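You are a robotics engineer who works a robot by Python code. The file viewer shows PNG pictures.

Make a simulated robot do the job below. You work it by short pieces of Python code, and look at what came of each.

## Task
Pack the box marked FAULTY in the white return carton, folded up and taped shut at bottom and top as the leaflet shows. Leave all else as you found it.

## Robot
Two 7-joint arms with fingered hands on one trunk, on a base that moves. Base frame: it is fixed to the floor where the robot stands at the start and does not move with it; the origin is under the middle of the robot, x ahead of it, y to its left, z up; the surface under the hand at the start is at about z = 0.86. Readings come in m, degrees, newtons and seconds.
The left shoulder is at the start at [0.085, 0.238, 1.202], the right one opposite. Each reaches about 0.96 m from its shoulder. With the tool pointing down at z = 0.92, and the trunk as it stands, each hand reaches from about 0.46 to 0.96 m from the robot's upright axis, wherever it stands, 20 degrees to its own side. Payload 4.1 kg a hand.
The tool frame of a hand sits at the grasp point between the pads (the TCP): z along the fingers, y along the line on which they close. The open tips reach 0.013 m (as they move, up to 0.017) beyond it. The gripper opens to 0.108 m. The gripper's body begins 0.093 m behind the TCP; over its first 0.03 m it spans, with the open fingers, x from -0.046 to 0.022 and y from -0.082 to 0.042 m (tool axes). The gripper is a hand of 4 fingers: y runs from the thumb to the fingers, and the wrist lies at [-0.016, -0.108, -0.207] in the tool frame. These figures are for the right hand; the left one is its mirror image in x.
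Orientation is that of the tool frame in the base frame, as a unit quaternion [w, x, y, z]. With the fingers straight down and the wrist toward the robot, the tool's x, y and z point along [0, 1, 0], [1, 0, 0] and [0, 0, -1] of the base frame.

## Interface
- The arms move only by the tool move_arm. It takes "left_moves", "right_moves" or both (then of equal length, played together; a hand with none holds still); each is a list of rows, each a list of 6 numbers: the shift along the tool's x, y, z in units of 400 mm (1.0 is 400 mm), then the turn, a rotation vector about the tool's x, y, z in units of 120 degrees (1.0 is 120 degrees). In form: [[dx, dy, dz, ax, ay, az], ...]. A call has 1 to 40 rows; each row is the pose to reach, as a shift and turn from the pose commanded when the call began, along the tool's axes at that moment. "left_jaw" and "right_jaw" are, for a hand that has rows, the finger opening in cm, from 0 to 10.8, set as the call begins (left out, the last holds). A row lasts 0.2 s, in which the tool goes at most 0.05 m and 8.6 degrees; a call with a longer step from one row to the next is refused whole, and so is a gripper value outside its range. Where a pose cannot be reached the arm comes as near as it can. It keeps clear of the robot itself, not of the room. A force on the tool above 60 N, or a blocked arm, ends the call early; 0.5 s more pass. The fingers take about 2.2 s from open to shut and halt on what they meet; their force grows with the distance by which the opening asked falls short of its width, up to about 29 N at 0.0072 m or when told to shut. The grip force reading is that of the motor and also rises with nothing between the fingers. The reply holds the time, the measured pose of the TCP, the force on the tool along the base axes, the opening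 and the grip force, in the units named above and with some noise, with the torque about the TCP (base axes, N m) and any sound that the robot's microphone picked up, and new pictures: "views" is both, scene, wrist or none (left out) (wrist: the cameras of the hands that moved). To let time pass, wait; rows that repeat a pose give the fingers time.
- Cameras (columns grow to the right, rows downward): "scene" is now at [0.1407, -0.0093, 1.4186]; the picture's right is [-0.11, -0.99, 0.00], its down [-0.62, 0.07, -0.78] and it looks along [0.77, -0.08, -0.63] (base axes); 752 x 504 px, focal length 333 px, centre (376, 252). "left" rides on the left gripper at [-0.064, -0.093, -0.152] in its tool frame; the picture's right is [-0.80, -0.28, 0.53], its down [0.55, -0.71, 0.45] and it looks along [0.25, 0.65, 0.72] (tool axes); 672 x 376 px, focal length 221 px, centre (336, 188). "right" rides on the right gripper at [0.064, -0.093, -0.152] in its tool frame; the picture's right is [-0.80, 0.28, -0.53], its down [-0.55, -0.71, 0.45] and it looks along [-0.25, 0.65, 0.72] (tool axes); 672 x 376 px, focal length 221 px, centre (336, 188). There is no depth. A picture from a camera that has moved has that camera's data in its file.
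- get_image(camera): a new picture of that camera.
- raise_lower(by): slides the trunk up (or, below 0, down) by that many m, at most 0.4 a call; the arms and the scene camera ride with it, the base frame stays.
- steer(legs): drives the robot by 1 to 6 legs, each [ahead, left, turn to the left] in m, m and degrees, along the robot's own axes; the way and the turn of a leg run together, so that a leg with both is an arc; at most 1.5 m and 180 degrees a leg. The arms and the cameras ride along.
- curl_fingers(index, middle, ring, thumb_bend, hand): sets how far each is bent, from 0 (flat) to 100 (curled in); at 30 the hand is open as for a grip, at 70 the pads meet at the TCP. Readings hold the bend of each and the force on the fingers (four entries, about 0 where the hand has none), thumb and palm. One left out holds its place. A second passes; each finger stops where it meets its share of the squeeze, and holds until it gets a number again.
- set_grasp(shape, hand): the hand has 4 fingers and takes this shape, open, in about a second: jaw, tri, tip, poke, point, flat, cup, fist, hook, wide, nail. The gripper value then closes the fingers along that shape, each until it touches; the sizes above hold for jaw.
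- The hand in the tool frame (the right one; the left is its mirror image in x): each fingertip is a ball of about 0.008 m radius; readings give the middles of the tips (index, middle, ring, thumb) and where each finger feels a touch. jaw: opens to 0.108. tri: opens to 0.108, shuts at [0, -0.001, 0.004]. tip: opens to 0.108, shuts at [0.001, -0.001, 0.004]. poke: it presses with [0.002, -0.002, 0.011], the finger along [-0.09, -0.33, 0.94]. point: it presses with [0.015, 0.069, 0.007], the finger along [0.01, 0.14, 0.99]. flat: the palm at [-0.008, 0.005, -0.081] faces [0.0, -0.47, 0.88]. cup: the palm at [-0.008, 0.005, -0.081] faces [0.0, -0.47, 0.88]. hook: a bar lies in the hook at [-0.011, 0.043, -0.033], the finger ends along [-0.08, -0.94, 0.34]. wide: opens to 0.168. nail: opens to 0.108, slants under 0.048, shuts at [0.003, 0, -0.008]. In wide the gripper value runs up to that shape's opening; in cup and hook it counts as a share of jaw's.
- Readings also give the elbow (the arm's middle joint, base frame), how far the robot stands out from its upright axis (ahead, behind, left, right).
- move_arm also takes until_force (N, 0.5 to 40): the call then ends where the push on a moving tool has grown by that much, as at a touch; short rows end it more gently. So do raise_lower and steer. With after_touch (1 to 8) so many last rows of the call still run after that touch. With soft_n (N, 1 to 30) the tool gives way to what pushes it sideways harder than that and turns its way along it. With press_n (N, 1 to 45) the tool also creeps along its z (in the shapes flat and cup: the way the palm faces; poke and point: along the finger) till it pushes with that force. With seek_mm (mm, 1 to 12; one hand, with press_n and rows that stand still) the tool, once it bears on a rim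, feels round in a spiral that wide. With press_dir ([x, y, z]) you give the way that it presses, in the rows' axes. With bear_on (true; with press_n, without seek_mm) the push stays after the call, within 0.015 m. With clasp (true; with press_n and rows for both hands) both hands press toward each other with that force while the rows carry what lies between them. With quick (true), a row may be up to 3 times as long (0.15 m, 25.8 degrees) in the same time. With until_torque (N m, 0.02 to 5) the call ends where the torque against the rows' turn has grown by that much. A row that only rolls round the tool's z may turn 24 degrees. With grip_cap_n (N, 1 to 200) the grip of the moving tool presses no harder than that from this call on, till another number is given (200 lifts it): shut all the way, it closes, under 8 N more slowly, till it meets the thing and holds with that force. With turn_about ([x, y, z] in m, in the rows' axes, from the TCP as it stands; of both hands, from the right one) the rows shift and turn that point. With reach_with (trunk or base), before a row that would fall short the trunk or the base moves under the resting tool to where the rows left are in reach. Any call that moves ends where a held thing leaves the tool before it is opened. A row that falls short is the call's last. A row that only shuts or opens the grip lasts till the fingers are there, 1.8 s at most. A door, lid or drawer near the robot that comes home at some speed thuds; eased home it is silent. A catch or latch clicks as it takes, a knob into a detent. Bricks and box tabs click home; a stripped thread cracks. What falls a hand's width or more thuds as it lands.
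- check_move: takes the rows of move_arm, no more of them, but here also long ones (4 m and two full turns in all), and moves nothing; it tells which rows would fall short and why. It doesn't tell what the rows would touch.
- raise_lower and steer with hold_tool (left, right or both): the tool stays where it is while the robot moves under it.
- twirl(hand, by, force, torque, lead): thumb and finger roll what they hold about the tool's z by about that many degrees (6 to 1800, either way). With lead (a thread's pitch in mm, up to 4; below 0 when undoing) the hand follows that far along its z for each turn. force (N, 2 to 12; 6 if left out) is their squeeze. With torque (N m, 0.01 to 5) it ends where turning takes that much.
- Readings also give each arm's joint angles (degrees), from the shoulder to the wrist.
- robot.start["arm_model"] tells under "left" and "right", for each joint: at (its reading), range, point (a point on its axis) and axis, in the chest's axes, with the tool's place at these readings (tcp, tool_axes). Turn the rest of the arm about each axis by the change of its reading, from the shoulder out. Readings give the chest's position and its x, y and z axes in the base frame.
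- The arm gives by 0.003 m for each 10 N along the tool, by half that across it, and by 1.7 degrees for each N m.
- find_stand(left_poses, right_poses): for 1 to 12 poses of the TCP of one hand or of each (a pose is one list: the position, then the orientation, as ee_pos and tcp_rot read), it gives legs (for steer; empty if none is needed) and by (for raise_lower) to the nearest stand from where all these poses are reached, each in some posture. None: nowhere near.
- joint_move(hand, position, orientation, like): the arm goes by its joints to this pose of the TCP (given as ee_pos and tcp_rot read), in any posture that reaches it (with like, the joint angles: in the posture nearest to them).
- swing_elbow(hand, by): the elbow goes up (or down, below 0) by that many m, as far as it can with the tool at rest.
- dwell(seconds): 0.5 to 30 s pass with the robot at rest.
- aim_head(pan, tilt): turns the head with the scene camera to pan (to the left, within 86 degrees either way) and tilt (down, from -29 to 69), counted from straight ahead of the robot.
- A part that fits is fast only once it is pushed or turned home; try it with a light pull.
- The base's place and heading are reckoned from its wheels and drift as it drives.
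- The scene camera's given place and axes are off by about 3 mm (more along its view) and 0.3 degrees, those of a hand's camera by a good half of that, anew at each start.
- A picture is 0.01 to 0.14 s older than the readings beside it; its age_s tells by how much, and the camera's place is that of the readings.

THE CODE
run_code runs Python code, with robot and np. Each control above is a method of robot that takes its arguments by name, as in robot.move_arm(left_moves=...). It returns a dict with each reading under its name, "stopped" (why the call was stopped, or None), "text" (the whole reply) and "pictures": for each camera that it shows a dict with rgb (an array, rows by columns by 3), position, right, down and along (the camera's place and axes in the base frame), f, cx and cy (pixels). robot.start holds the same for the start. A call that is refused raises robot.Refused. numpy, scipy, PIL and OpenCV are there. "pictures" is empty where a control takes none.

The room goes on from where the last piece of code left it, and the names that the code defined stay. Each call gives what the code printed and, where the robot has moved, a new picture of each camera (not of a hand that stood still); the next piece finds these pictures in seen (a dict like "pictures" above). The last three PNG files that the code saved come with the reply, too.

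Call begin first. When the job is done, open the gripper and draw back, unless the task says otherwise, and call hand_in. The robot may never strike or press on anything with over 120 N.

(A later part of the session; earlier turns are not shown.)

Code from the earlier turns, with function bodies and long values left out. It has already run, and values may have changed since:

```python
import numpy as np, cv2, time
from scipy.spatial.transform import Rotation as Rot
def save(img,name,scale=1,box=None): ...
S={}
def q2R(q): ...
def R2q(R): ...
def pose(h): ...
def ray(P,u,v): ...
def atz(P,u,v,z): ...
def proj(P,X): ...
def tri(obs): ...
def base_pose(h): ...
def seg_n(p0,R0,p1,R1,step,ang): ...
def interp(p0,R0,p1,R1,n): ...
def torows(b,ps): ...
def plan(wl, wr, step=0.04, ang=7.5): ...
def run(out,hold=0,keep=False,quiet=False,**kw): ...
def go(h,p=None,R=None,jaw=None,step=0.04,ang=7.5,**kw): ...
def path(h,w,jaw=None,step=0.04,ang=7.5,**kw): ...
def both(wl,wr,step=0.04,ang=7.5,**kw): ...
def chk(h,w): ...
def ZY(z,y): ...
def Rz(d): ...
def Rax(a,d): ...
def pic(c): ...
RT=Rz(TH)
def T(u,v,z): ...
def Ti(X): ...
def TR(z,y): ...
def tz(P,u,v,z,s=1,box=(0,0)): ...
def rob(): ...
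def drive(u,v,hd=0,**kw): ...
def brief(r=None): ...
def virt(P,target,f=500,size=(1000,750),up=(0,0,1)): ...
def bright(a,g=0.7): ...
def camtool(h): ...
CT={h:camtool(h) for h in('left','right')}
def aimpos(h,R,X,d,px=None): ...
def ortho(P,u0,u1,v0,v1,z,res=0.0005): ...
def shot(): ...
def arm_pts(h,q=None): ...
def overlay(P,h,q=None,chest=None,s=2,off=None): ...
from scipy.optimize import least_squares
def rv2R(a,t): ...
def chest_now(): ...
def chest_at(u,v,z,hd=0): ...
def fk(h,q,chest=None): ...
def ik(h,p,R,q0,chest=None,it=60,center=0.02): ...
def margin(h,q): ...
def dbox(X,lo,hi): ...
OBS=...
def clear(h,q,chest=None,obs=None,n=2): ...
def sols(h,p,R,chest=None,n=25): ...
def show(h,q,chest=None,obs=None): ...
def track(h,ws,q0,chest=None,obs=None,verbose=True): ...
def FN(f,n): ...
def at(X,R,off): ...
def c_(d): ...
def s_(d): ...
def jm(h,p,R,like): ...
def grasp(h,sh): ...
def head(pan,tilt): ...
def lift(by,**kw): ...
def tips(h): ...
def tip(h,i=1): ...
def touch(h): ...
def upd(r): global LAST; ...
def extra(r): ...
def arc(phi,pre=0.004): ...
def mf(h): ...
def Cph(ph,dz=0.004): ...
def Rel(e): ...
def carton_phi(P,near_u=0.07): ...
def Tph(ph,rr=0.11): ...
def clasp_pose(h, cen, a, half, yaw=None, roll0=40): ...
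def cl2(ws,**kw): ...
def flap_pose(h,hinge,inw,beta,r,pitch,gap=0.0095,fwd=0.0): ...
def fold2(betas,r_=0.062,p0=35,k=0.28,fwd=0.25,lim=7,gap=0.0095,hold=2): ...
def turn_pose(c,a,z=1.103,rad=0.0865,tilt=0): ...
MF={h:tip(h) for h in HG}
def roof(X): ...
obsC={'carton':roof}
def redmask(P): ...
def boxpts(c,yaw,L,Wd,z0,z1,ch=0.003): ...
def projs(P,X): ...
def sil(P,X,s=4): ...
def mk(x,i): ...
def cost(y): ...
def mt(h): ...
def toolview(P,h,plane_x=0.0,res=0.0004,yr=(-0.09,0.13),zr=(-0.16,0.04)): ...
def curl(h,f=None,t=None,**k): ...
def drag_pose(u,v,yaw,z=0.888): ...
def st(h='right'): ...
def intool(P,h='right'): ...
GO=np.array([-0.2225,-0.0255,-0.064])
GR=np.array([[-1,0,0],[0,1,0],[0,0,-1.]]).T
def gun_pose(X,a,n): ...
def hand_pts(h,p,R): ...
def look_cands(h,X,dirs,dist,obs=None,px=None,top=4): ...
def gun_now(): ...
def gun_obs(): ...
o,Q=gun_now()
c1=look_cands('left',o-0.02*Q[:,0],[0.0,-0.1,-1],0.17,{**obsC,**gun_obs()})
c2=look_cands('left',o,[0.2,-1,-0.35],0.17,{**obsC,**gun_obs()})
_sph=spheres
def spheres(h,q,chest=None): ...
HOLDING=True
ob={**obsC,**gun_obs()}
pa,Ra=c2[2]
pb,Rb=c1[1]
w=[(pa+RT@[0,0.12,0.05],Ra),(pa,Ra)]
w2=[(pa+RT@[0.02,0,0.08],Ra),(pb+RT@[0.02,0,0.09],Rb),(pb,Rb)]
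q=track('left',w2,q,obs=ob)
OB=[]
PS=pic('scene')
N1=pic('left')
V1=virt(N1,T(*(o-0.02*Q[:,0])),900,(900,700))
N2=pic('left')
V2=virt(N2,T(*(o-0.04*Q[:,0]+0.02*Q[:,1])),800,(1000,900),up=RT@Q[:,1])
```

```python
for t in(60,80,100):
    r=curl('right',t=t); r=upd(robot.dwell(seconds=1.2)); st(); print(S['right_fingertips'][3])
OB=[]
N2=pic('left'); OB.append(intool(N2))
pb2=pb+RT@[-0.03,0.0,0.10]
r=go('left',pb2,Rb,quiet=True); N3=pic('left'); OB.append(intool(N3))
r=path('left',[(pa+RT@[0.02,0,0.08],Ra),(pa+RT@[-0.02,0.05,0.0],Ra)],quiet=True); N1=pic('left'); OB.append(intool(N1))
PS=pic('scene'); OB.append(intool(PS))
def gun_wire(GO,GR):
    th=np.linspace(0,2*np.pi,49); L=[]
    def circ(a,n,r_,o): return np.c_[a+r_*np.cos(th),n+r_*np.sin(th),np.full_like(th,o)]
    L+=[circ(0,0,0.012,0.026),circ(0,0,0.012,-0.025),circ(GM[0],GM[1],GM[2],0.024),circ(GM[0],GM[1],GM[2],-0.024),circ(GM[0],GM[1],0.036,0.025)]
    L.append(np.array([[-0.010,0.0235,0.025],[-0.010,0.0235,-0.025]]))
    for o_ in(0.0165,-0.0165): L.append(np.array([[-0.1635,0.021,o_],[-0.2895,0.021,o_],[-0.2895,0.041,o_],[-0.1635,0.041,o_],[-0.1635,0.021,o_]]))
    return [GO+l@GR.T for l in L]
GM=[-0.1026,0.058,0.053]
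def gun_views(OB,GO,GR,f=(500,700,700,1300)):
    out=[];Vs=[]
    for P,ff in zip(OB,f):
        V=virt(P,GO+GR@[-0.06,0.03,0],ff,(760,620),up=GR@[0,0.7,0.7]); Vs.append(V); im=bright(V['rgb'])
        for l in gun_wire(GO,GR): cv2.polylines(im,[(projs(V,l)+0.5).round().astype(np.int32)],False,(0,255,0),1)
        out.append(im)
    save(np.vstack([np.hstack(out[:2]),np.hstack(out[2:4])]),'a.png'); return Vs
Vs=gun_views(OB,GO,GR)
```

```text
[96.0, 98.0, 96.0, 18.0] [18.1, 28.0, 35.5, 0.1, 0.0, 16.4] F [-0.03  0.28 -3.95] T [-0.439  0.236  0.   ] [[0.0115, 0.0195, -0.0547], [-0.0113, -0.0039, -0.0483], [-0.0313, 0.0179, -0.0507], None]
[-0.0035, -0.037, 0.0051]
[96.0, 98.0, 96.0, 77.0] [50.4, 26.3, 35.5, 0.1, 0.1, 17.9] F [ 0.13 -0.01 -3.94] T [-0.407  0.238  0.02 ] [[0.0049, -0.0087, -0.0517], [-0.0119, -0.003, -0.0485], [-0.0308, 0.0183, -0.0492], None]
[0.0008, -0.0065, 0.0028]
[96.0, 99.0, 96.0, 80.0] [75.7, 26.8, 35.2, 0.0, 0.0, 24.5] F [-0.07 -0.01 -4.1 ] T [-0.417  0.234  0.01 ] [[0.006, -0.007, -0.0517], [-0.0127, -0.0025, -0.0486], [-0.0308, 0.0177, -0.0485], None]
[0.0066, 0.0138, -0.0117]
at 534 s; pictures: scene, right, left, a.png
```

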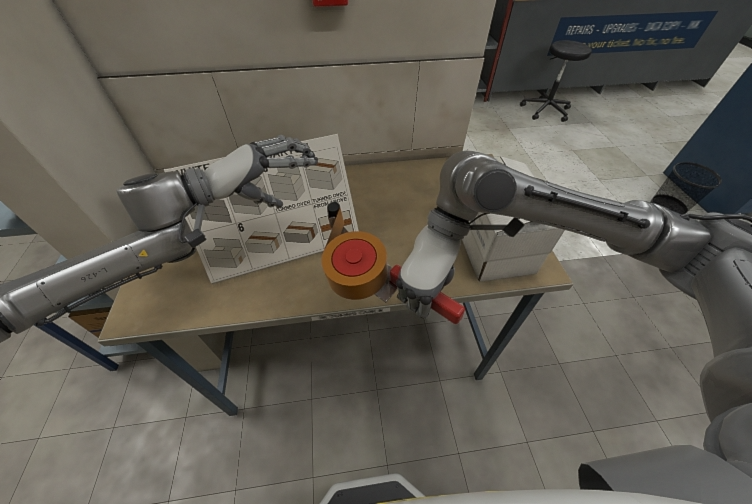

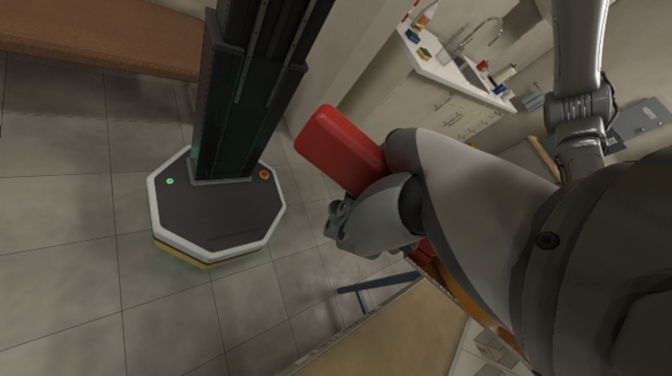

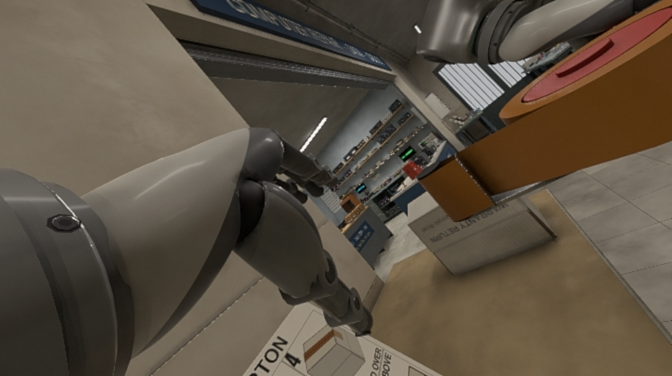

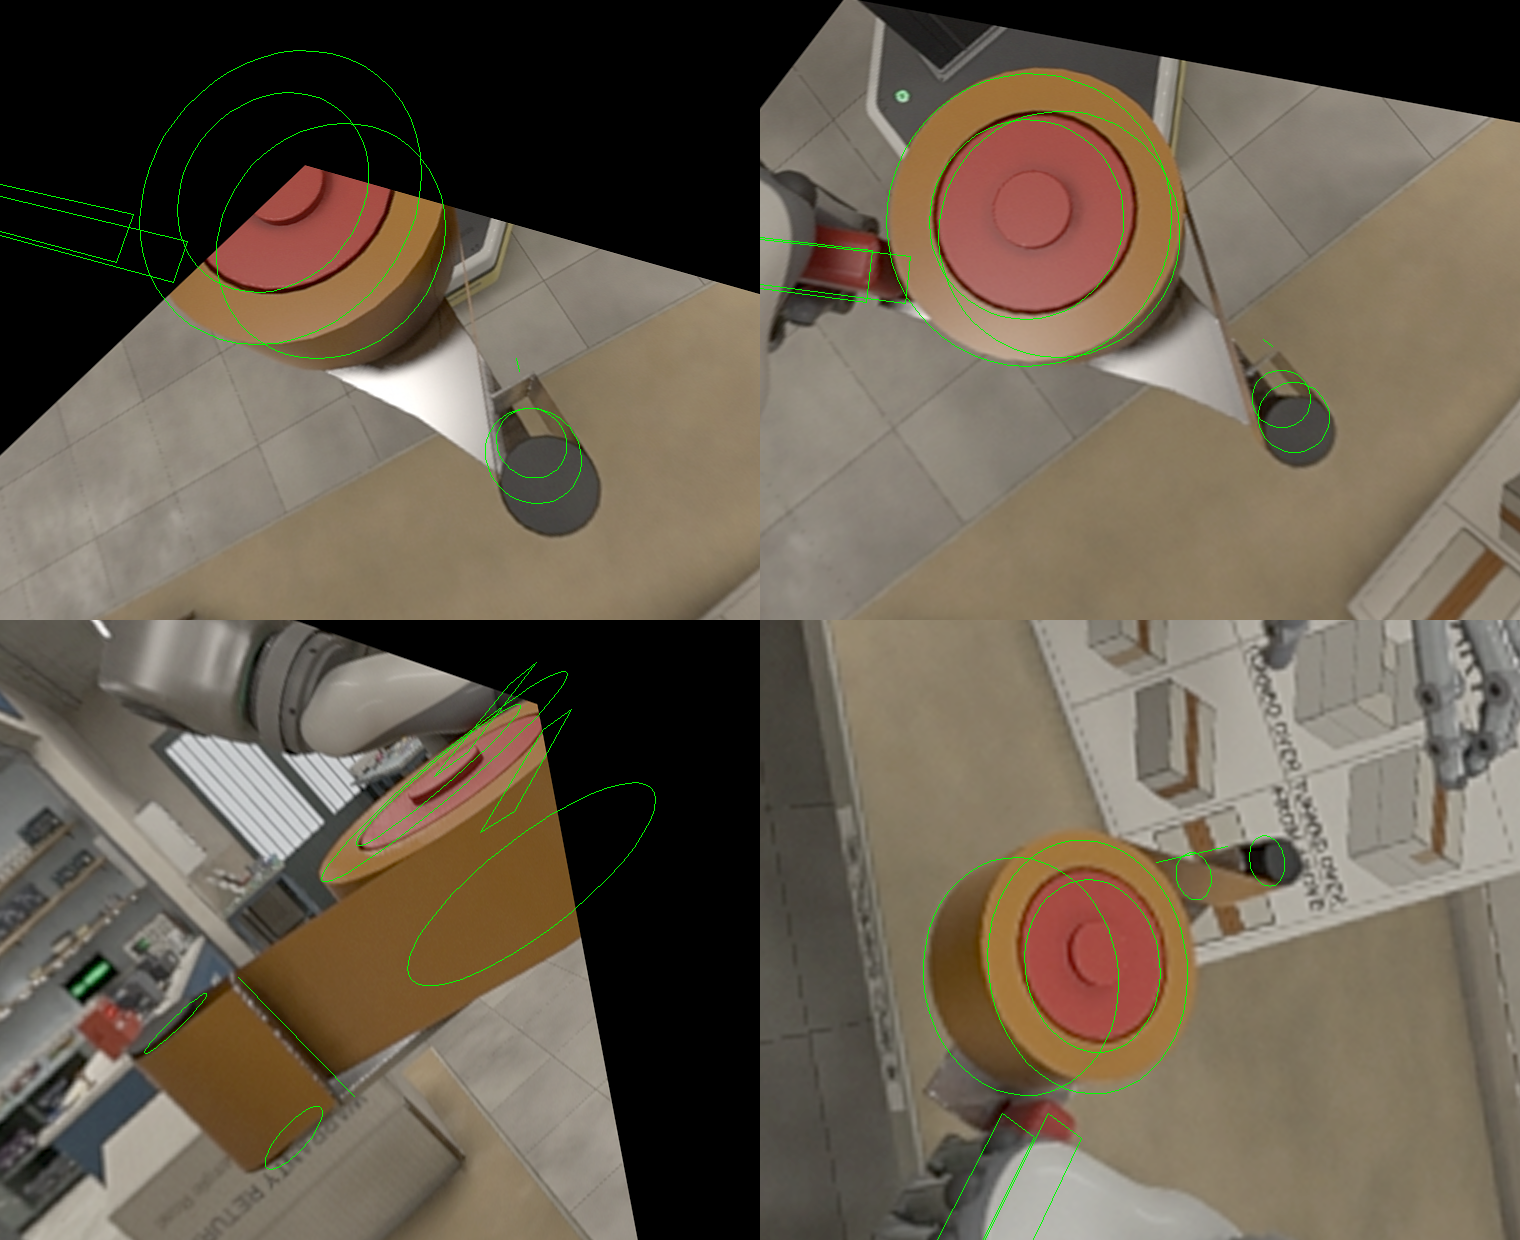

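```python
r=curl('right',t=72); r=upd(robot.dwell(seconds=1.5)); st(); print(S['right_fingertips'][3])
OB=[]
r=go('left',pa+RT@[0.0,0.03,0.03],Ra,quiet=True); N1=pic('left')
r=path('left',[(pa+RT@[0.02,0,0.08],Ra),(pb2,Rb)],quiet=True); N3=pic('left')
r=go('left',pb+RT@[-0.02,0,0.04],Rb,quiet=True); N2=pic('left')
PS=pic('scene'); OB=[intool(P) for P in(N2,N3,N1,PS)]
_gw=gun_wire; gun_wire=lambda a,b:[]
Vs=gun_views(OB,GO,GR,f=(600,800,700,1600)); gun_wire=_gw; st()
```

```text
[96.0, 99.0, 96.0, 75.0] [37.0, 30.6, 34.9, 0.0, 0.1, 20.2] F [ 0.03  0.07 -4.25] T [-0.417  0.234  0.   ] [[0.0054, -0.0092, -0.0522], [-0.0104, -0.0039, -0.049], [-0.0308, 0.0172, -0.0494], None]
[0.0027, -0.0026, -0.0015]
[96.0, 99.0, 96.0, 75.0] [37.1, 30.4, 35.0, 0.0, 0.1, 20.1] F [-0.26  0.1  -3.7 ] T [-0.39   0.224 -0.01 ] [[0.0056, -0.0095, -0.0522], [-0.0106, -0.0038, -0.0485], [-0.0316, 0.0171, -0.049], None]
at 543 s; pictures: scene, right, left, a.png
```

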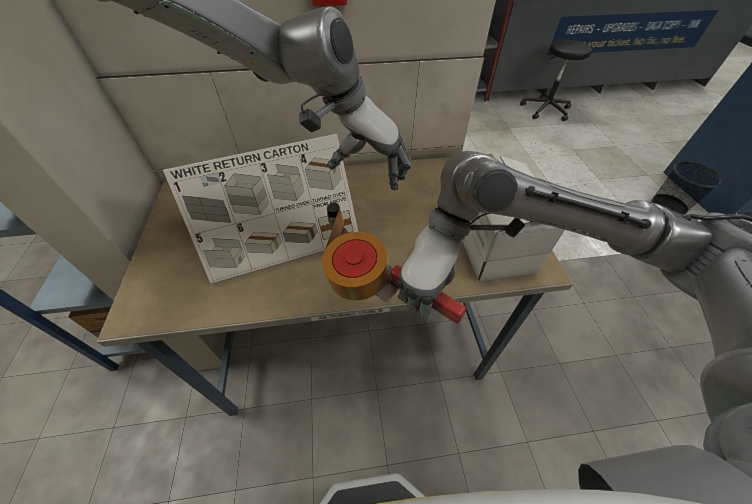

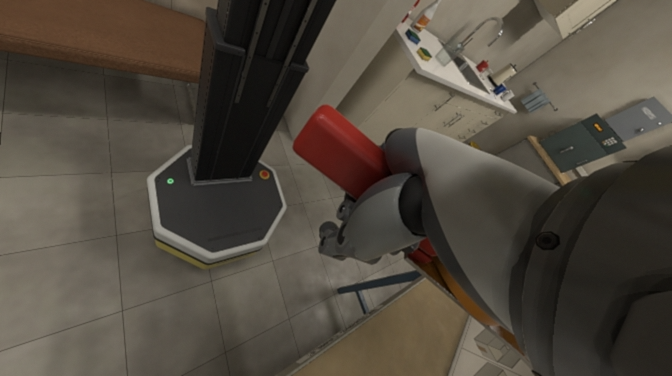

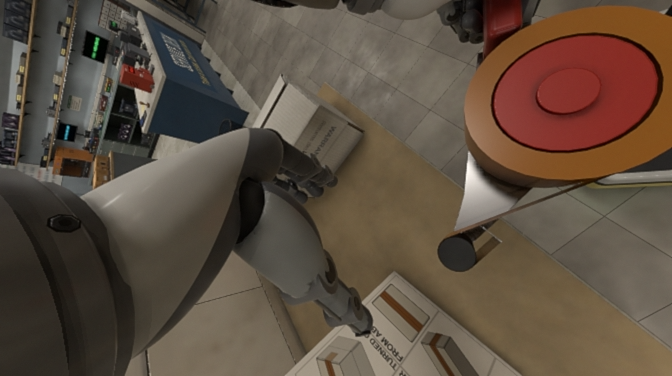

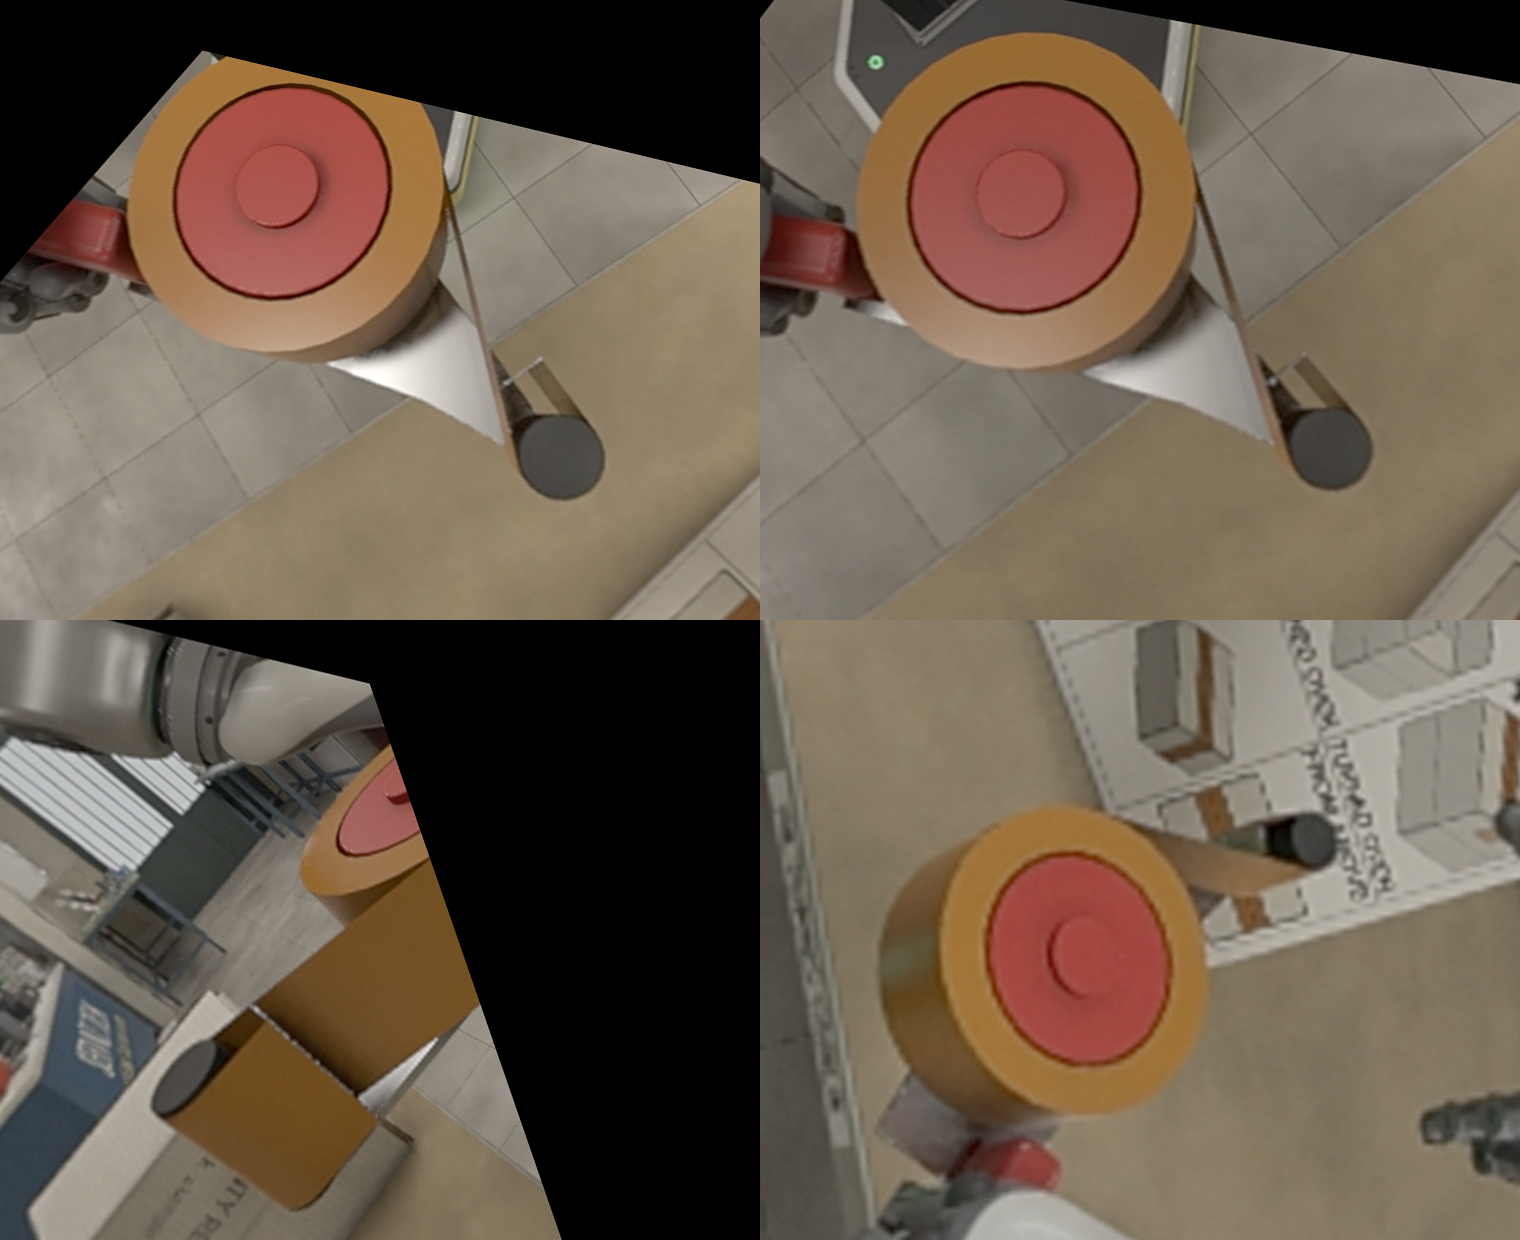

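```python
def gunfit(Vs,pts,GO,GR):
    M={'roller':[0,0,0.0265],'hub':[GM[0],GM[1],0.0245],'bt':[-0.0105,0.0232,0.0255],'bb':[-0.0105,0.0232,-0.0255]}
    def res(x):
        Rg_=GR@Rot.from_rotvec(x[3:6]).as_matrix(); out=[]
        for i,k,u,v in pts: out+=list((projs(Vs[i],(GO+x[:3]+Rg_@M[k])[None])[0]+0.5-[u,v])/Vs[i]['f']*600)
        return out
    s=least_squares(res,np.zeros(6)); print(np.round(s.fun,1)); print(s.x[:3],np.degrees(s.x[3:]))
    return GO+s.x[:3],GR@Rot.from_rotvec(s.x[3:]).as_matrix()
pts=[(0,'roller',562,457),(0,'hub',283,191),(0,'bt',541,359),(1,'roller',571,448),(1,'hub',265,197),(1,'bt',546,357),(2,'roller',187,457),(2,'bt',253,388),(2,'bb',379,502),(3,'roller',553,221),(3,'hub',319,339)]
for k in('roller','hub','bt'):
    X,e=tri([(Vs[i],u,v) for i,kk,u,v in pts if kk==k]); print(k,X,GR.T@(X-GO),e)
GO,GR=gunfit(Vs,pts,GO,GR); print(GO,GR)
Vs=gun_views(OB,GO,GR,f=(600,800,700,1600))
```

```text
roller [-0.2277 -0.0283 -0.0919] [ 0.0052 -0.0028  0.0279] [[-5.7, 2.3], [1.3, -0.4], [-4.5, 1.1], [-3.4, -3.2]]
hub [-0.1251  0.036  -0.0858] [-0.0974  0.0615  0.0218] [[-5.1, 2.2], [2.6, -0.1], [-1.4, -3.1]]
bt [-0.2173 -0.0016 -0.0924] [-0.0052  0.0239  0.0284] [[-3.2, 2.6], [2.5, -3.3], [-0.6, 0.6]]
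[-4.2 -4.2 -1.8  2.6 -2.   5.9  1.8 -5.2  5.3  0.5  2.8 -0.2 -4.1 -5.  -0.2  5.1  3.2 -2.2 -1.4 -2.7  2.2 -3. ]
[-0.0051 -0.002  -0.0031] [-3.0722 -0.231  -2.2222]
[-0.2276 -0.0275 -0.0671] [[-0.9992 -0.0389  0.003 ]
 [-0.0386  0.9978  0.0537]
 [-0.0051  0.0535 -0.9986]]
at 543 s; pictures: a.png
```

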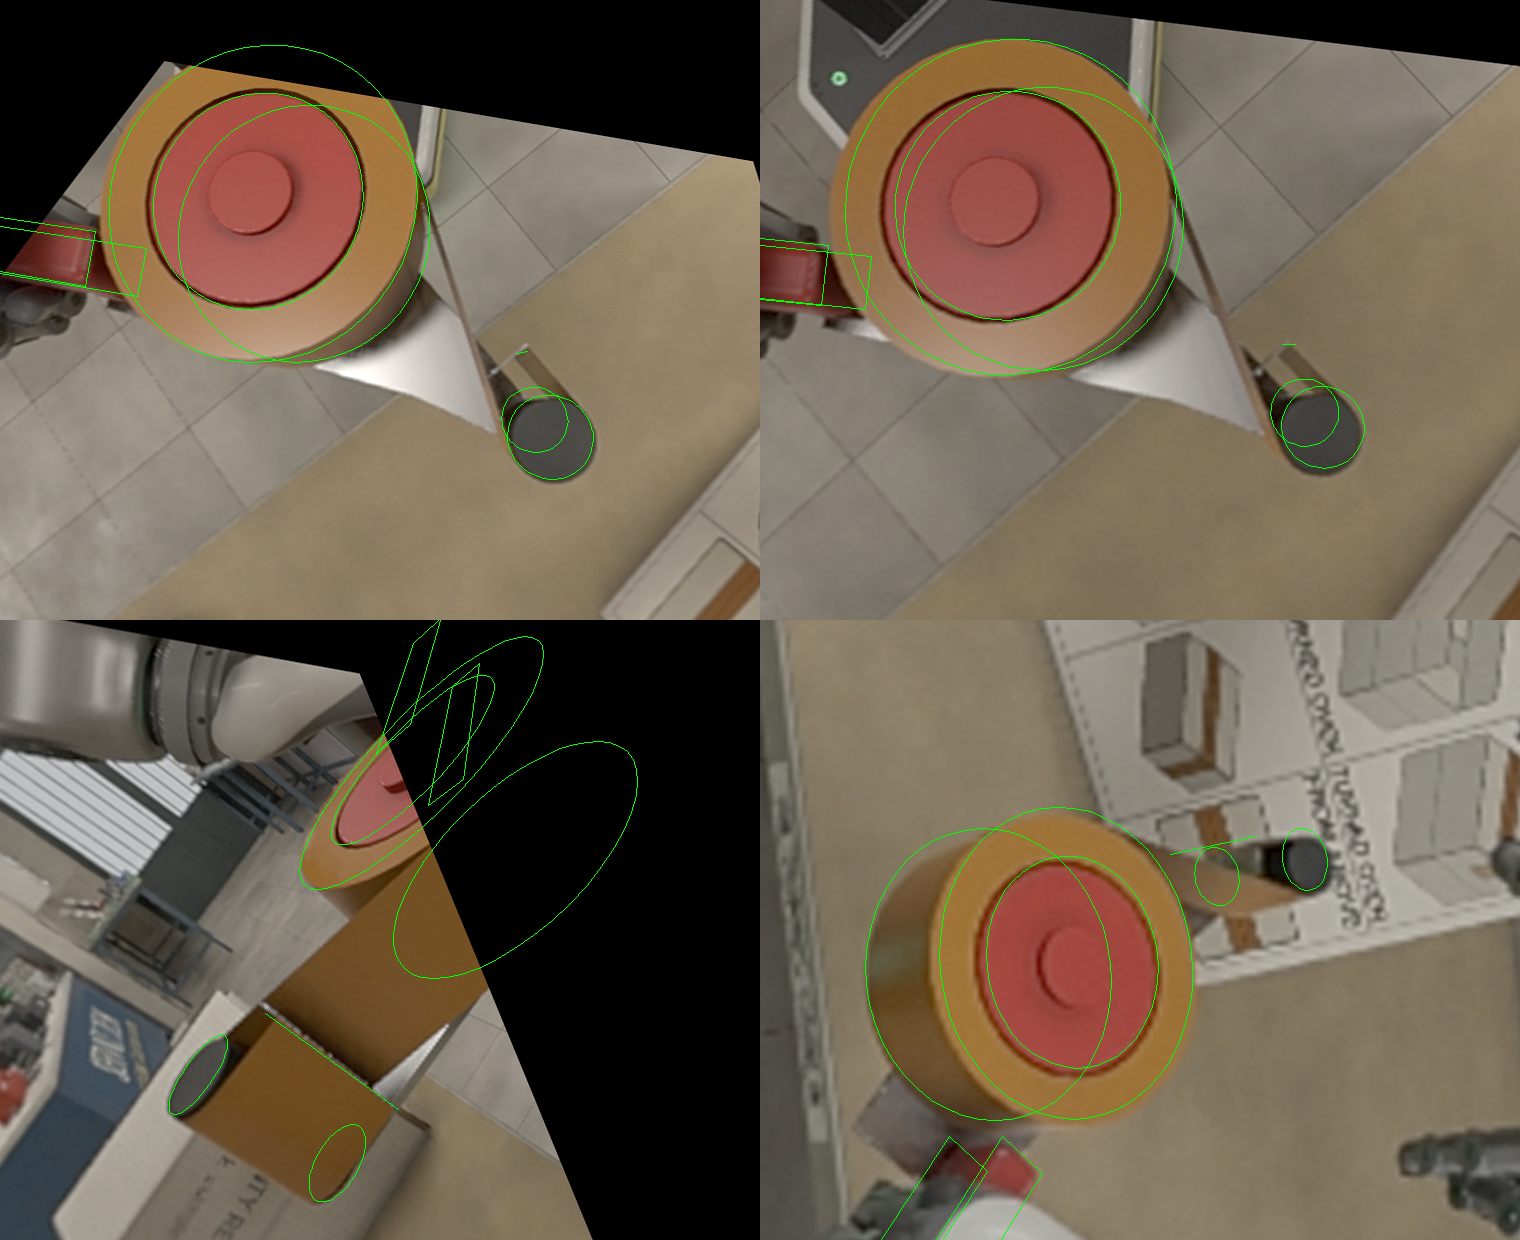

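```python
SEAM=0.168; GYAW=0.0; UC=0.17
def gp_(u,z,al,dv=0.0):
    Q=Rz(GYAW); X=np.array([UC,SEAM,0])+Q@np.array([u-UC,dv,z])
    return gun_pose(X,Q@[s_(al),0,-c_(al)],Q@[c_(al),0,s_(al)])
def hold_pose(u,v,z,pitch,yaw=15):
    d=np.array([s_(yaw),-c_(yaw),0]); f=d*c_(pitch)-np.array([0,0,s_(pitch)])
    return at((u,v,z),FN(f,[0,0,-1]),MF['left'])
r=path('left',[(pa+RT@[0.02,0,0.10],Ra),(T(0.0,0.90,1.25),TR([0,0,-1],[1,-1,0]))],quiet=True); print(S['left_joint angles'])
ws=[gp_(0.33,1.12,-5),gp_(0.3065,1.008,-8),gp_(0.3,1.06,-5),gp_(0.2,1.06,5),gp_(0.1,1.06,30),gp_(0.04,1.055,50),gp_(0.0365,0.988,55),gp_(0.0365,0.988,25)]
for bu,bv,bz in[(-0.46,0.25,1.39),(-0.50,0.25,1.39),(-0.48,0.30,1.42)]:
    ch=chest_at(bu,bv,bz); print(bu,bv,bz)
    q0=ik('right',*ws[0],[30,45,-30,90,110,-40,20],ch)[0]
    track('right',ws,q0,ch,obsC)
    q0=ik('left',*hold_pose(0.12,0.14,1.056,20),[30,55,-40,100,85,-55,-30],ch)[0]; show('left',q0,ch,obsC)
```

```text
[130.2, 87.4, -148.3, 111.2, -40.7, 25.6, 139.2]
-0.46 0.25 1.39
r [0.372 0.233 1.346] [ 62.  38. -46.  81.  84. -15.  78.] m 61 err 0.0 elb [-0.04 -0.14  1.29] (0.211, 'palm', 'wall')
r [0.36  0.233 1.231] [ 53.  34. -44.  78.  94. -15.  60.] m 57 err 0.0 elb [-0.06 -0.13  1.23] (0.109, 'palm', 'carton')
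r [0.342 0.233 1.286] [ 54.  38. -46.  86.  73. -11.  83.] m 58 err 0.0 elb [-0.07 -0.15  1.24] (0.133, 'palm', 'carton')
r [0.202 0.233 1.29 ] [ 31.  32. -31. 113.  41. -21.  92.] m 31 err 0.0 elb [-0.17 -0.16  1.12] (0.133, 'wrist', 'carton')
r [0.005 0.233 1.269] [  6.  32. -36. 134.  21.  -5.  76.] m 10 err 0.0 elb [-0.32 -0.17  1.06] (0.126, 'wrist', 'carton')
r [-0.121  0.233  1.219] [ -8.  37. -47. 134.   3.  22.  63.] m 9 err 0.0 elb [-0.42 -0.2   1.07] (0.137, 'palm', 'carton')
r [-0.138  0.233  1.137] [ -9.  36. -51. 120.  -1.  39.  58.] m 15 err 0.0 elb [-0.44 -0.19  1.07] (0.151, 'palm', 'carton')
r [-0.04   0.233  1.205] [ -3.  33. -41. 133.  12.   1.  80.] m 11 err 0.0 elb [-0.39 -0.18  1.06] (0.106, 'palm', 'carton')
l [ 40.  36. -54. 114.  57. -57.  -4.] m 30.0 elb [-0.13  0.66  1.16] wr [0.06 0.38 1.21] [(-0.044, 'tip', 'carton'), (0.136, 'tip', 'table')]
-0.5 0.25 1.39
r [0.372 0.233 1.346] [ 64.  30. -36.  67.  98. -24.  56.] m 53 err 0.0 elb [-0.06 -0.09  1.29] (0.211, 'palm', 'wall')
r [0.36  0.233 1.231] [ 55.  24. -30.  63. 100. -27.  43.] m 47 err 0.0 elb [-0.09 -0.08  1.22] (0.109, 'palm', 'carton')
r [0.342 0.233 1.286] [ 55.  30. -34.  74.  91. -22.  58.] m 50 err 0.0 elb [-0.09 -0.11  1.24] (0.133, 'palm', 'carton')
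r [0.202 0.233 1.29 ] [ 35.  31. -30. 106.  51. -20.  83.] m 38 err 0.0 elb [-0.18 -0.15  1.14] (0.143, 'wrist', 'carton')
r [0.005 0.233 1.269] [ 11.  32. -34. 130.  32.  -5.  68.] m 14 err 0.0 elb [-0.33 -0.17  1.07] (0.127, 'flange', 'carton')
r [-0.121  0.233  1.219] [ -1.  39. -48. 132.  16.  21.  55.] m 12 err 0.0 elb [-0.42 -0.21  1.08] (0.137, 'palm', 'carton')
r [-0.138  0.233  1.137] [ -1.  39. -54. 118.  11.  38.  51.] m 17 err 0.0 elb [-0.42 -0.21  1.08] (0.151, 'palm', 'carton')
r [-0.04   0.233  1.205] [  2.  33. -39. 131.  26.  -1.  70.] m 13 err 0.0 elb [-0.4  -0.18  1.06] (0.106, 'palm', 'carton')
l [ 43.  34. -53. 107.  63. -55.  -9.] m 37.0 elb [-0.15  0.65  1.18] wr [0.06 0.38 1.21] [(-0.044, 'tip', 'carton'), (0.136, 'tip', 'table')]
-0.48 0.3 1.42
r [0.372 0.233 1.346] [ 57.  35. -32.  72. 100. -26.  51.] m 58 err 0.0 elb [-0.07 -0.08  1.29] (0.211, 'palm', 'wall')
r [0.36  0.233 1.231] [ 49.  27. -25.  67. 102. -31.  38.] m 50 err 0.0 elb [-0.09 -0.06  1.23] (0.109, 'palm', 'carton')
r [0.342 0.233 1.286] [ 49.  32. -28.  78.  95. -26.  51.] m 53 err 0.0 elb [-0.1  -0.09  1.24] (0.133, 'palm', 'carton')
r [0.202 0.233 1.29 ] [ 30.  37. -28. 109.  63. -18.  72.] m 35 err 0.0 elb [-0.2  -0.14  1.17] (0.153, 'flange', 'carton')
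r [0.005 0.233 1.269] [  7.  44. -35. 132.  49.   5.  56.] m 12 err 0.0 elb [-0.34 -0.19  1.14] (0.127, 'flange', 'carton')
r [-0.121  0.233  1.219] [ -1.  51. -53. 132.  28.  34.  45.] m 11 err 0.0 elb [-0.4  -0.22  1.16] (0.137, 'palm', 'carton')
r [-0.138  0.233  1.137] [ -0.  48. -61. 117.  19.  49.  44.] m 17 err 0.0 elb [-0.4  -0.21  1.15] (0.151, 'palm', 'carton')
r [-0.04   0.233  1.205] [ -1.  45. -41. 132.  43.  11.  57.] m 12 err 0.0 elb [-0.39 -0.2   1.14] (0.106, 'palm', 'carton')
l [ 42.  28. -57. 105.  55. -54.  -5.] m 39.0 elb [-0.13  0.66  1.18] wr [0.06 0.38 1.21] [(-0.044, 'tip', 'carton'), (0.136, 'tip', 'table')]
at 548 s; pictures: scene, left
```

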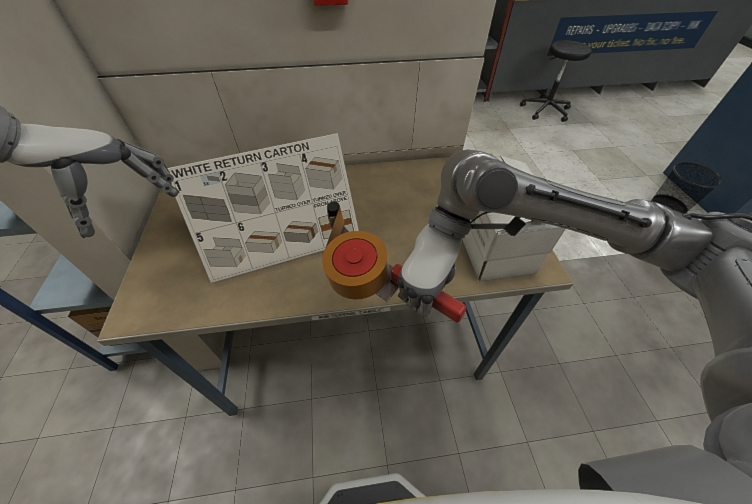

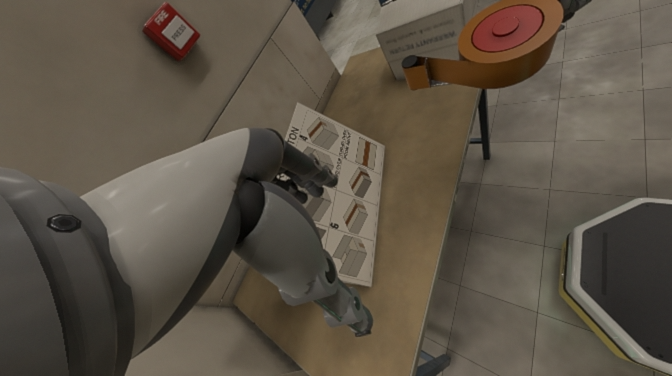

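```python
pl,Rl=hold_pose(0.06,0.80,1.20,25)
for q in sols('left',pl,Rl)[:3]: show('left',q,None,gun_obs())
r=jm('left',pl,Rl,[25,60,-30,120,75,-55,-15])
grasp('left','flat')
w=[gun_pose([0.12,0.52,1.20],[1,0.2,-0.2],[0,0.7,0.7]),gun_pose([0.14,0.50,1.17],[s_(30),0,-c_(30)],[c_(30),0,s_(30)])]
track('right',w,S['right_joint angles'],obs=obsC)
r=path('right',w,step=0.03,ang=6); st(); print(S['right_joint angles'])
r=drive(-0.52,0.27,0)
PS=head(-6,42); save(ortho(PS,0.0,0.36,0.0,0.4,1.047),'a.png'); print(gun_now())
```

```text
l [ 54.  80. -60.  93. -54.  58. 116.] m 51.0 elb [-0.29  1.18  1.39] wr [0.   1.03 1.37] [(0.107, 'wrist', 'lwall'), (0.186, 'tip', 'gun')]
l [ 39.  70. -32.  90. -70.  72. 123.] m 43.0 elb [-0.29  1.17  1.31] wr [0.   1.03 1.37] [(0.102, 'wrist', 'lwall'), (0.186, 'tip', 'gun')]
l [ 63.  84. -64. 113. 120. -51. -43.] m 31.0 elb [-0.29  1.18  1.44] wr [0.   1.03 1.37] [(0.148, 'wrist', 'lwall'), (0.186, 'tip', 'gun')]
l p [0.0207 0.9065 1.1734] z [ 0.01 -0.05 -1.  ] y [ 0.26 -0.97  0.05] F [ 0.5 -0.1 -0.3] T [-0.01 -0.01  0.01] op 0.105 g 0.1 ff [0.1, 0.0, 0.1, 0.1, 0.1, 0.1]
r p [-0.135   0.4618  1.0853] z [ 0. -0. -1.] y [-0.71  0.71 -0.  ] F [ 0.1  0.4 -3.4] T [-0.38  0.25  0.01] op 0.039 g 61.0 ff [37.4, 30.2, 35.1, 0.0, 0.1, 19.9]
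  touch r [[-0.132, 0.452, 1.137], [-0.125, 0.467, 1.134], [-0.126, 0.497, 1.135], None]
[37.1, 72.7, -25.5, 113.9, 105.6, -69.6, -33.8]
r [-0.118  0.536  1.216] [ 28.  49. -21. 123. 132. -58. -46.] m 16 err 0.0 elb [-0.29  0.09  1.18] (0.179, 'wrist', 'carton')
r [0.045 0.565 1.379] [ 54.  63. -53. 128. 127.  23.  14.] m 16 err 0.0 elb [-0.22  0.07  1.33] (0.169, 'wrist', 'carton')
l p [0.0207 0.9061 1.1735] z [ 0.01 -0.05 -1.  ] y [ 0.26 -0.96  0.05] F [-0.7 -0.4  0.1] T [0.   0.02 0.  ] op 0.0001 g 0.1 ff [0.0, 0.0, 0.0, 0.0, 0.0, 0.0]
r p [0.0421 0.5626 1.3805] z [0.05 1.   0.04] y [ 0.84 -0.06  0.53] F [ 0.1 -0.3 -4.8] T [ 0.25  0.35 -0.04] op 0.0386 g 58.3 ff [41.5, 29.6, 28.7, 0.0, 0.1, 16.8]
  touch r [[0.051, 0.501, 1.399], [0.042, 0.515, 1.367], [0.07, 0.515, 1.361], None]
  off right [-0.0034 -0.001   0.0013] 0.8
[95.0, 99.0, 97.0, 75.0] [41.5, 29.6, 28.7, 0.0, 0.1, 16.8] F [ 0.12 -0.28 -4.8 ] T [ 0.253  0.348 -0.04 ] [[0.011, 0.0215, -0.06], [-0.0111, -0.0044, -0.0485], [-0.0308, 0.0164, -0.0468], None]
[45.4, 59.2, -40.6, 127.3, 140.4, 15.3, -1.7]
robot (array([-0.5183,  0.2754]), -0.5999999999999979) None
(array([0.164 , 0.1672, 1.1697]), array([[ 0.4984,  0.8668, -0.0137],
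       [-0.0058, -0.0125, -0.9999],
       [-0.8669,  0.4984, -0.0012]]))
at 561 s; pictures: scene, right, left, a.png
```

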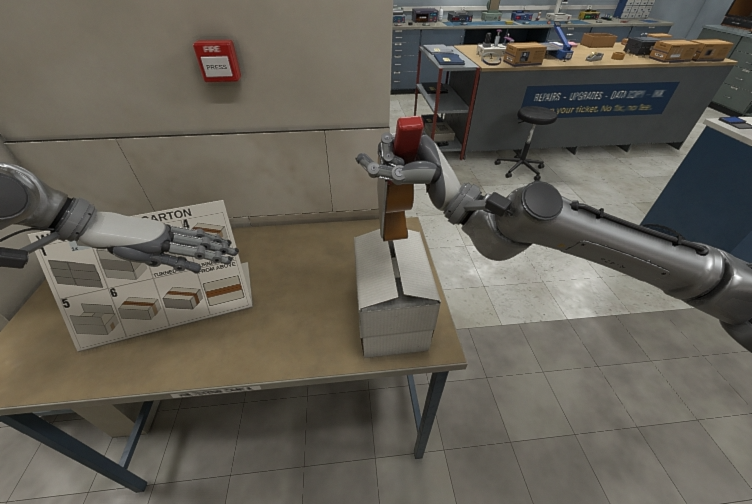

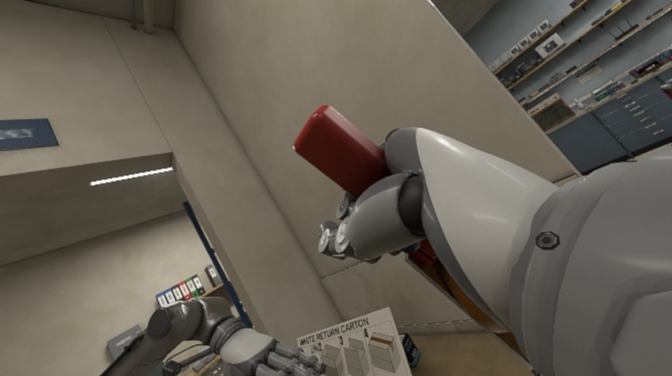

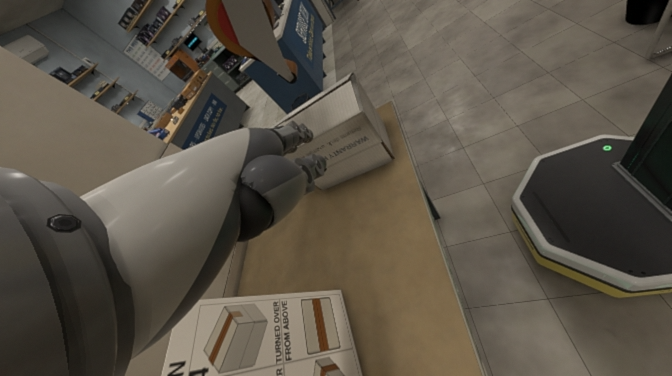

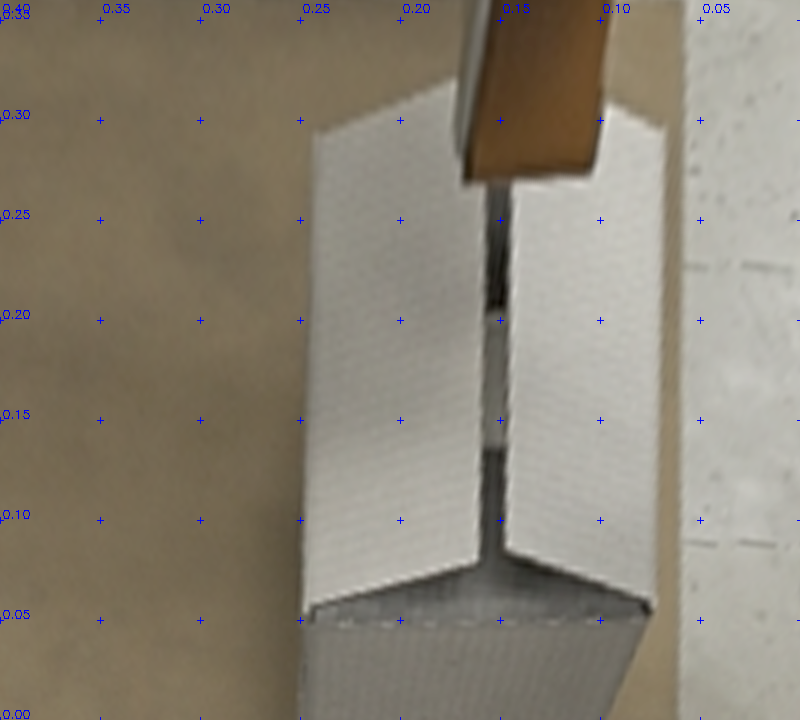

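```python
def gun_over(P,f=2500,size=(700,700),up=(0,0,1)):
    p,R=pose('right'); V=virt(P,p+R@(GO+GR@[-0.03,0.01,0]),f,size,up); im=bright(V['rgb']); raw=im.copy()
    for l in gun_wire(GO,GR): cv2.polylines(im,[(projs(V,p+l@R.T)+0.5).round().astype(np.int32)],False,(0,255,0),1)
    for s_a in np.arange(0,360,45):
        l=np.array([[0.012*c_(s_a),0.012*s_(s_a),-0.025],[0.012*c_(s_a),0.012*s_(s_a),0.025]]); cv2.polylines(im,[(projs(V,p+(GO+l@GR.T)@R.T)+0.5).round().astype(np.int32)],False,(0,255,255),1)
    return np.hstack([raw,im]),V
PS=head(-8,36)
im,Vh=gun_over(PS); save(im,'a.png')
ob={**obsC,**gun_obs()}; o,Q=gun_now()
c1=look_cands('left',o,[0.5,-0.8,-0.1],0.22,ob)
```

```text
340 [0.22 0.27 1.18] [ 29.  18. -26. 100.  38. -18.   6.] 41.0 (0.048, 'tip', 'gun') 0.055
320 [0.21 0.28 1.15] [ 26.  15. -24.  99.  32. -23.  26.] 38.0 (0.076, 'tip', 'gun') 0.037
0 [0.21 0.27 1.22] [ 32.  22. -29. 103.  45. -14. -13.] 41.0 (0.019, 'tip', 'gun') 0.025
300 [0.2  0.27 1.11] [ 24.  13. -25.  98.  27. -28.  46.] 36.0 (0.082, 'tip', 'gun') 0.013
at 563 s; pictures: scene, a.png
```

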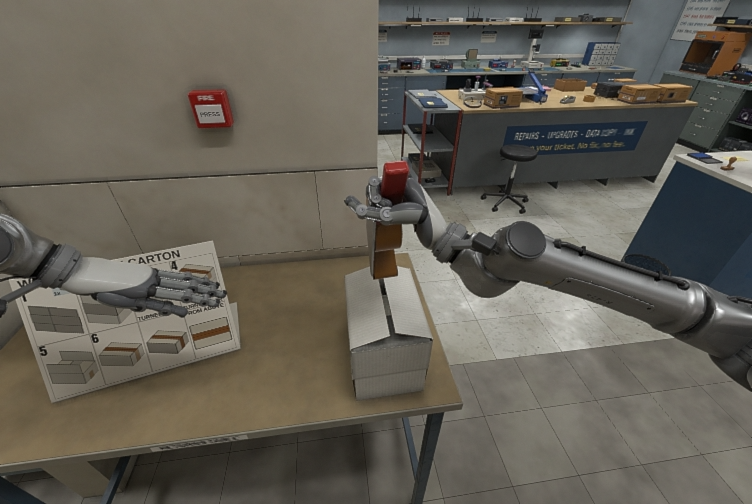

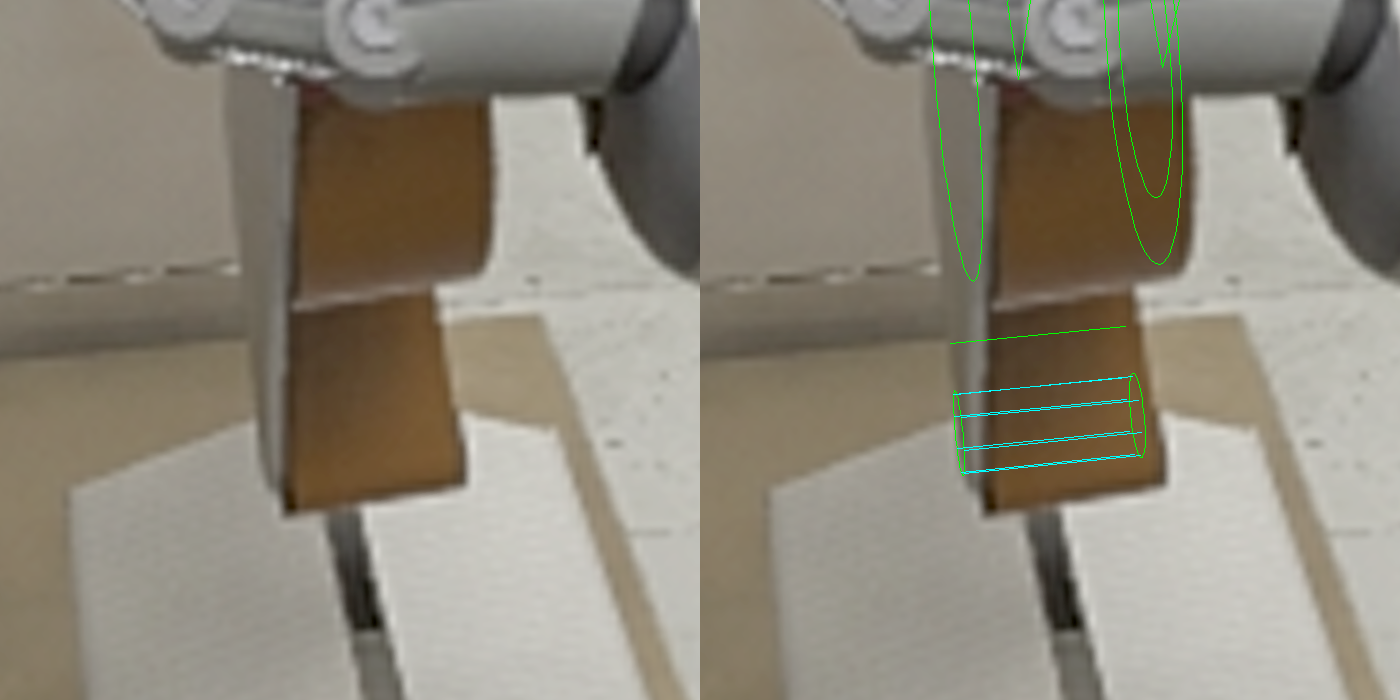

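```python
r=go('right',*gp_(0.20,1.20,10,0.03),step=0.02,ang=4); 
ob={**obsC,**gun_obs()}; o,Q=gun_now(); print(o)
c1=look_cands('left',o,[0.9,-0.45,0.0],0.19,ob)
c2=look_cands('left',o,[-0.35,-1,0.0],0.19,ob)
```

```text
l p [0.0485 0.5761 1.1731] z [ 0.01 -0.05 -1.  ] y [ 0.25 -0.97  0.05] F [-0.2 -0.4  0.2] T [-0.01  0.01  0.02] op 0.0001 g 0.1 ff [0.0, 0.0, 0.1, 0.0, 0.0, 0.1]
r p [0.1806 0.2629 1.4303] z [0.05 1.   0.02] y [ 0.97 -0.06  0.22] F [ 0.5  0.3 -5. ] T [0.24 0.18 0.02] op 0.0386 g 57.4 ff [40.6, 28.7, 29.4, 0.0, 0.1, 16.2]
  touch r [[0.196, 0.202, 1.445], [0.177, 0.214, 1.418], [0.201, 0.215, 1.404], None]
[0.2    0.1982 1.2012]
200 [0.12 0.12 1.21] [ 57.  26. -80. 104. -23. -45. -68.] 40.0 (0.036, 'finger', 'carton') 0.041
180 [0.13 0.13 1.25] [ 51.  24. -70. 105. -25. -40. -57.] 39.0 (0.087, 'tip', 'gun') 0.021
40 [0.22 0.3  1.23] [ 20. -13. -12. 100. -23. -16.  17.] 10.0 (0.047, 'tip', 'gun') 0.056
20 [0.22 0.31 1.19] [ 18. -18.  -8.  98. -23. -17.  30.] 5.0 (0.072, 'tip', 'gun') 0.06
100 [0.11 0.26 1.19] [ 65.  32. -54.  58. 145. -90. 100.] 19.0 (0.017, 'tip', 'carton') 0.048
120 [0.12 0.26 1.15] [ 62.  29. -50.  55. 135. -86.  81.] 29.0 (-0.024, 'tip', 'carton') 0.016
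140 [0.14 0.25 1.12] [ 62.  24. -46.  48. 128. -84.  60.] 31.0 (-0.045, 'tip', 'carton') -0.01
160 [0.17 0.24 1.1 ] [ 65.  17. -40.  31. 123. -84.  34.] 29.0 (-0.051, 'tip', 'carton') -0.026
at 565 s; pictures: scene, right
```

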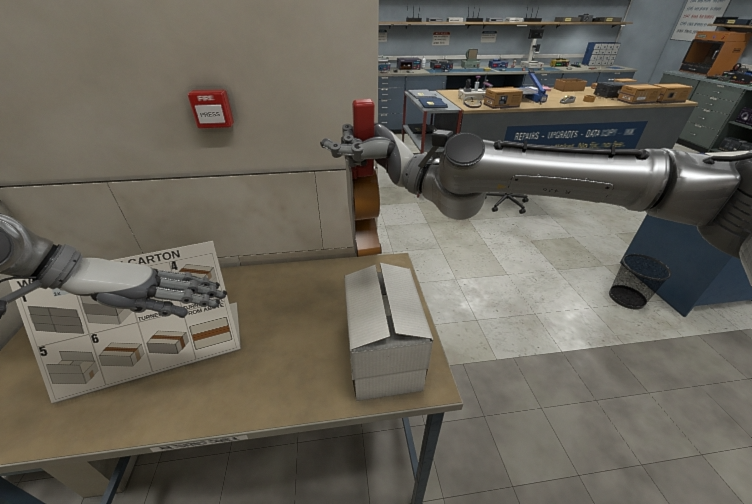

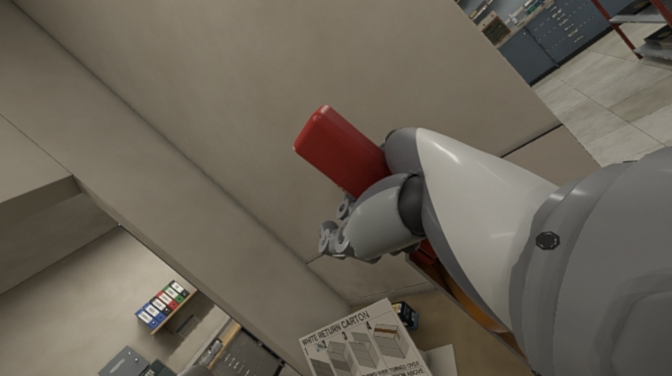

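```python
r=go('right',*gp_(0.14,1.15,15,0.0),step=0.02,ang=4,quiet=True)
ob={**obsC,**gun_obs()}
w=[hold_pose(0.24,0.27,1.10,10,25)]
track('left',w,S['left_joint angles'],obs=ob)
r=path('left',w,quiet=True)
PS=pic('scene'); im,Vh=gun_over(PS); save(im,'a.png')
N1=pic('left'); im,Vl=gun_over(N1,1200); save(im,'b.png'); print(Ti(N1['position']),gun_now()[0])
```

```text
l [0.187 0.358 1.044] [ 43.  38. -41.  92.  78. -48. -26.] m 31 err 0.0 elb [-0.16  0.69  1.19] (0.04, 'tip', 'carton')
[0.0728 0.4524 1.1585] [0.1391 0.1668 1.1493]
at 569 s; pictures: scene, right, left, a.png, b.png
```

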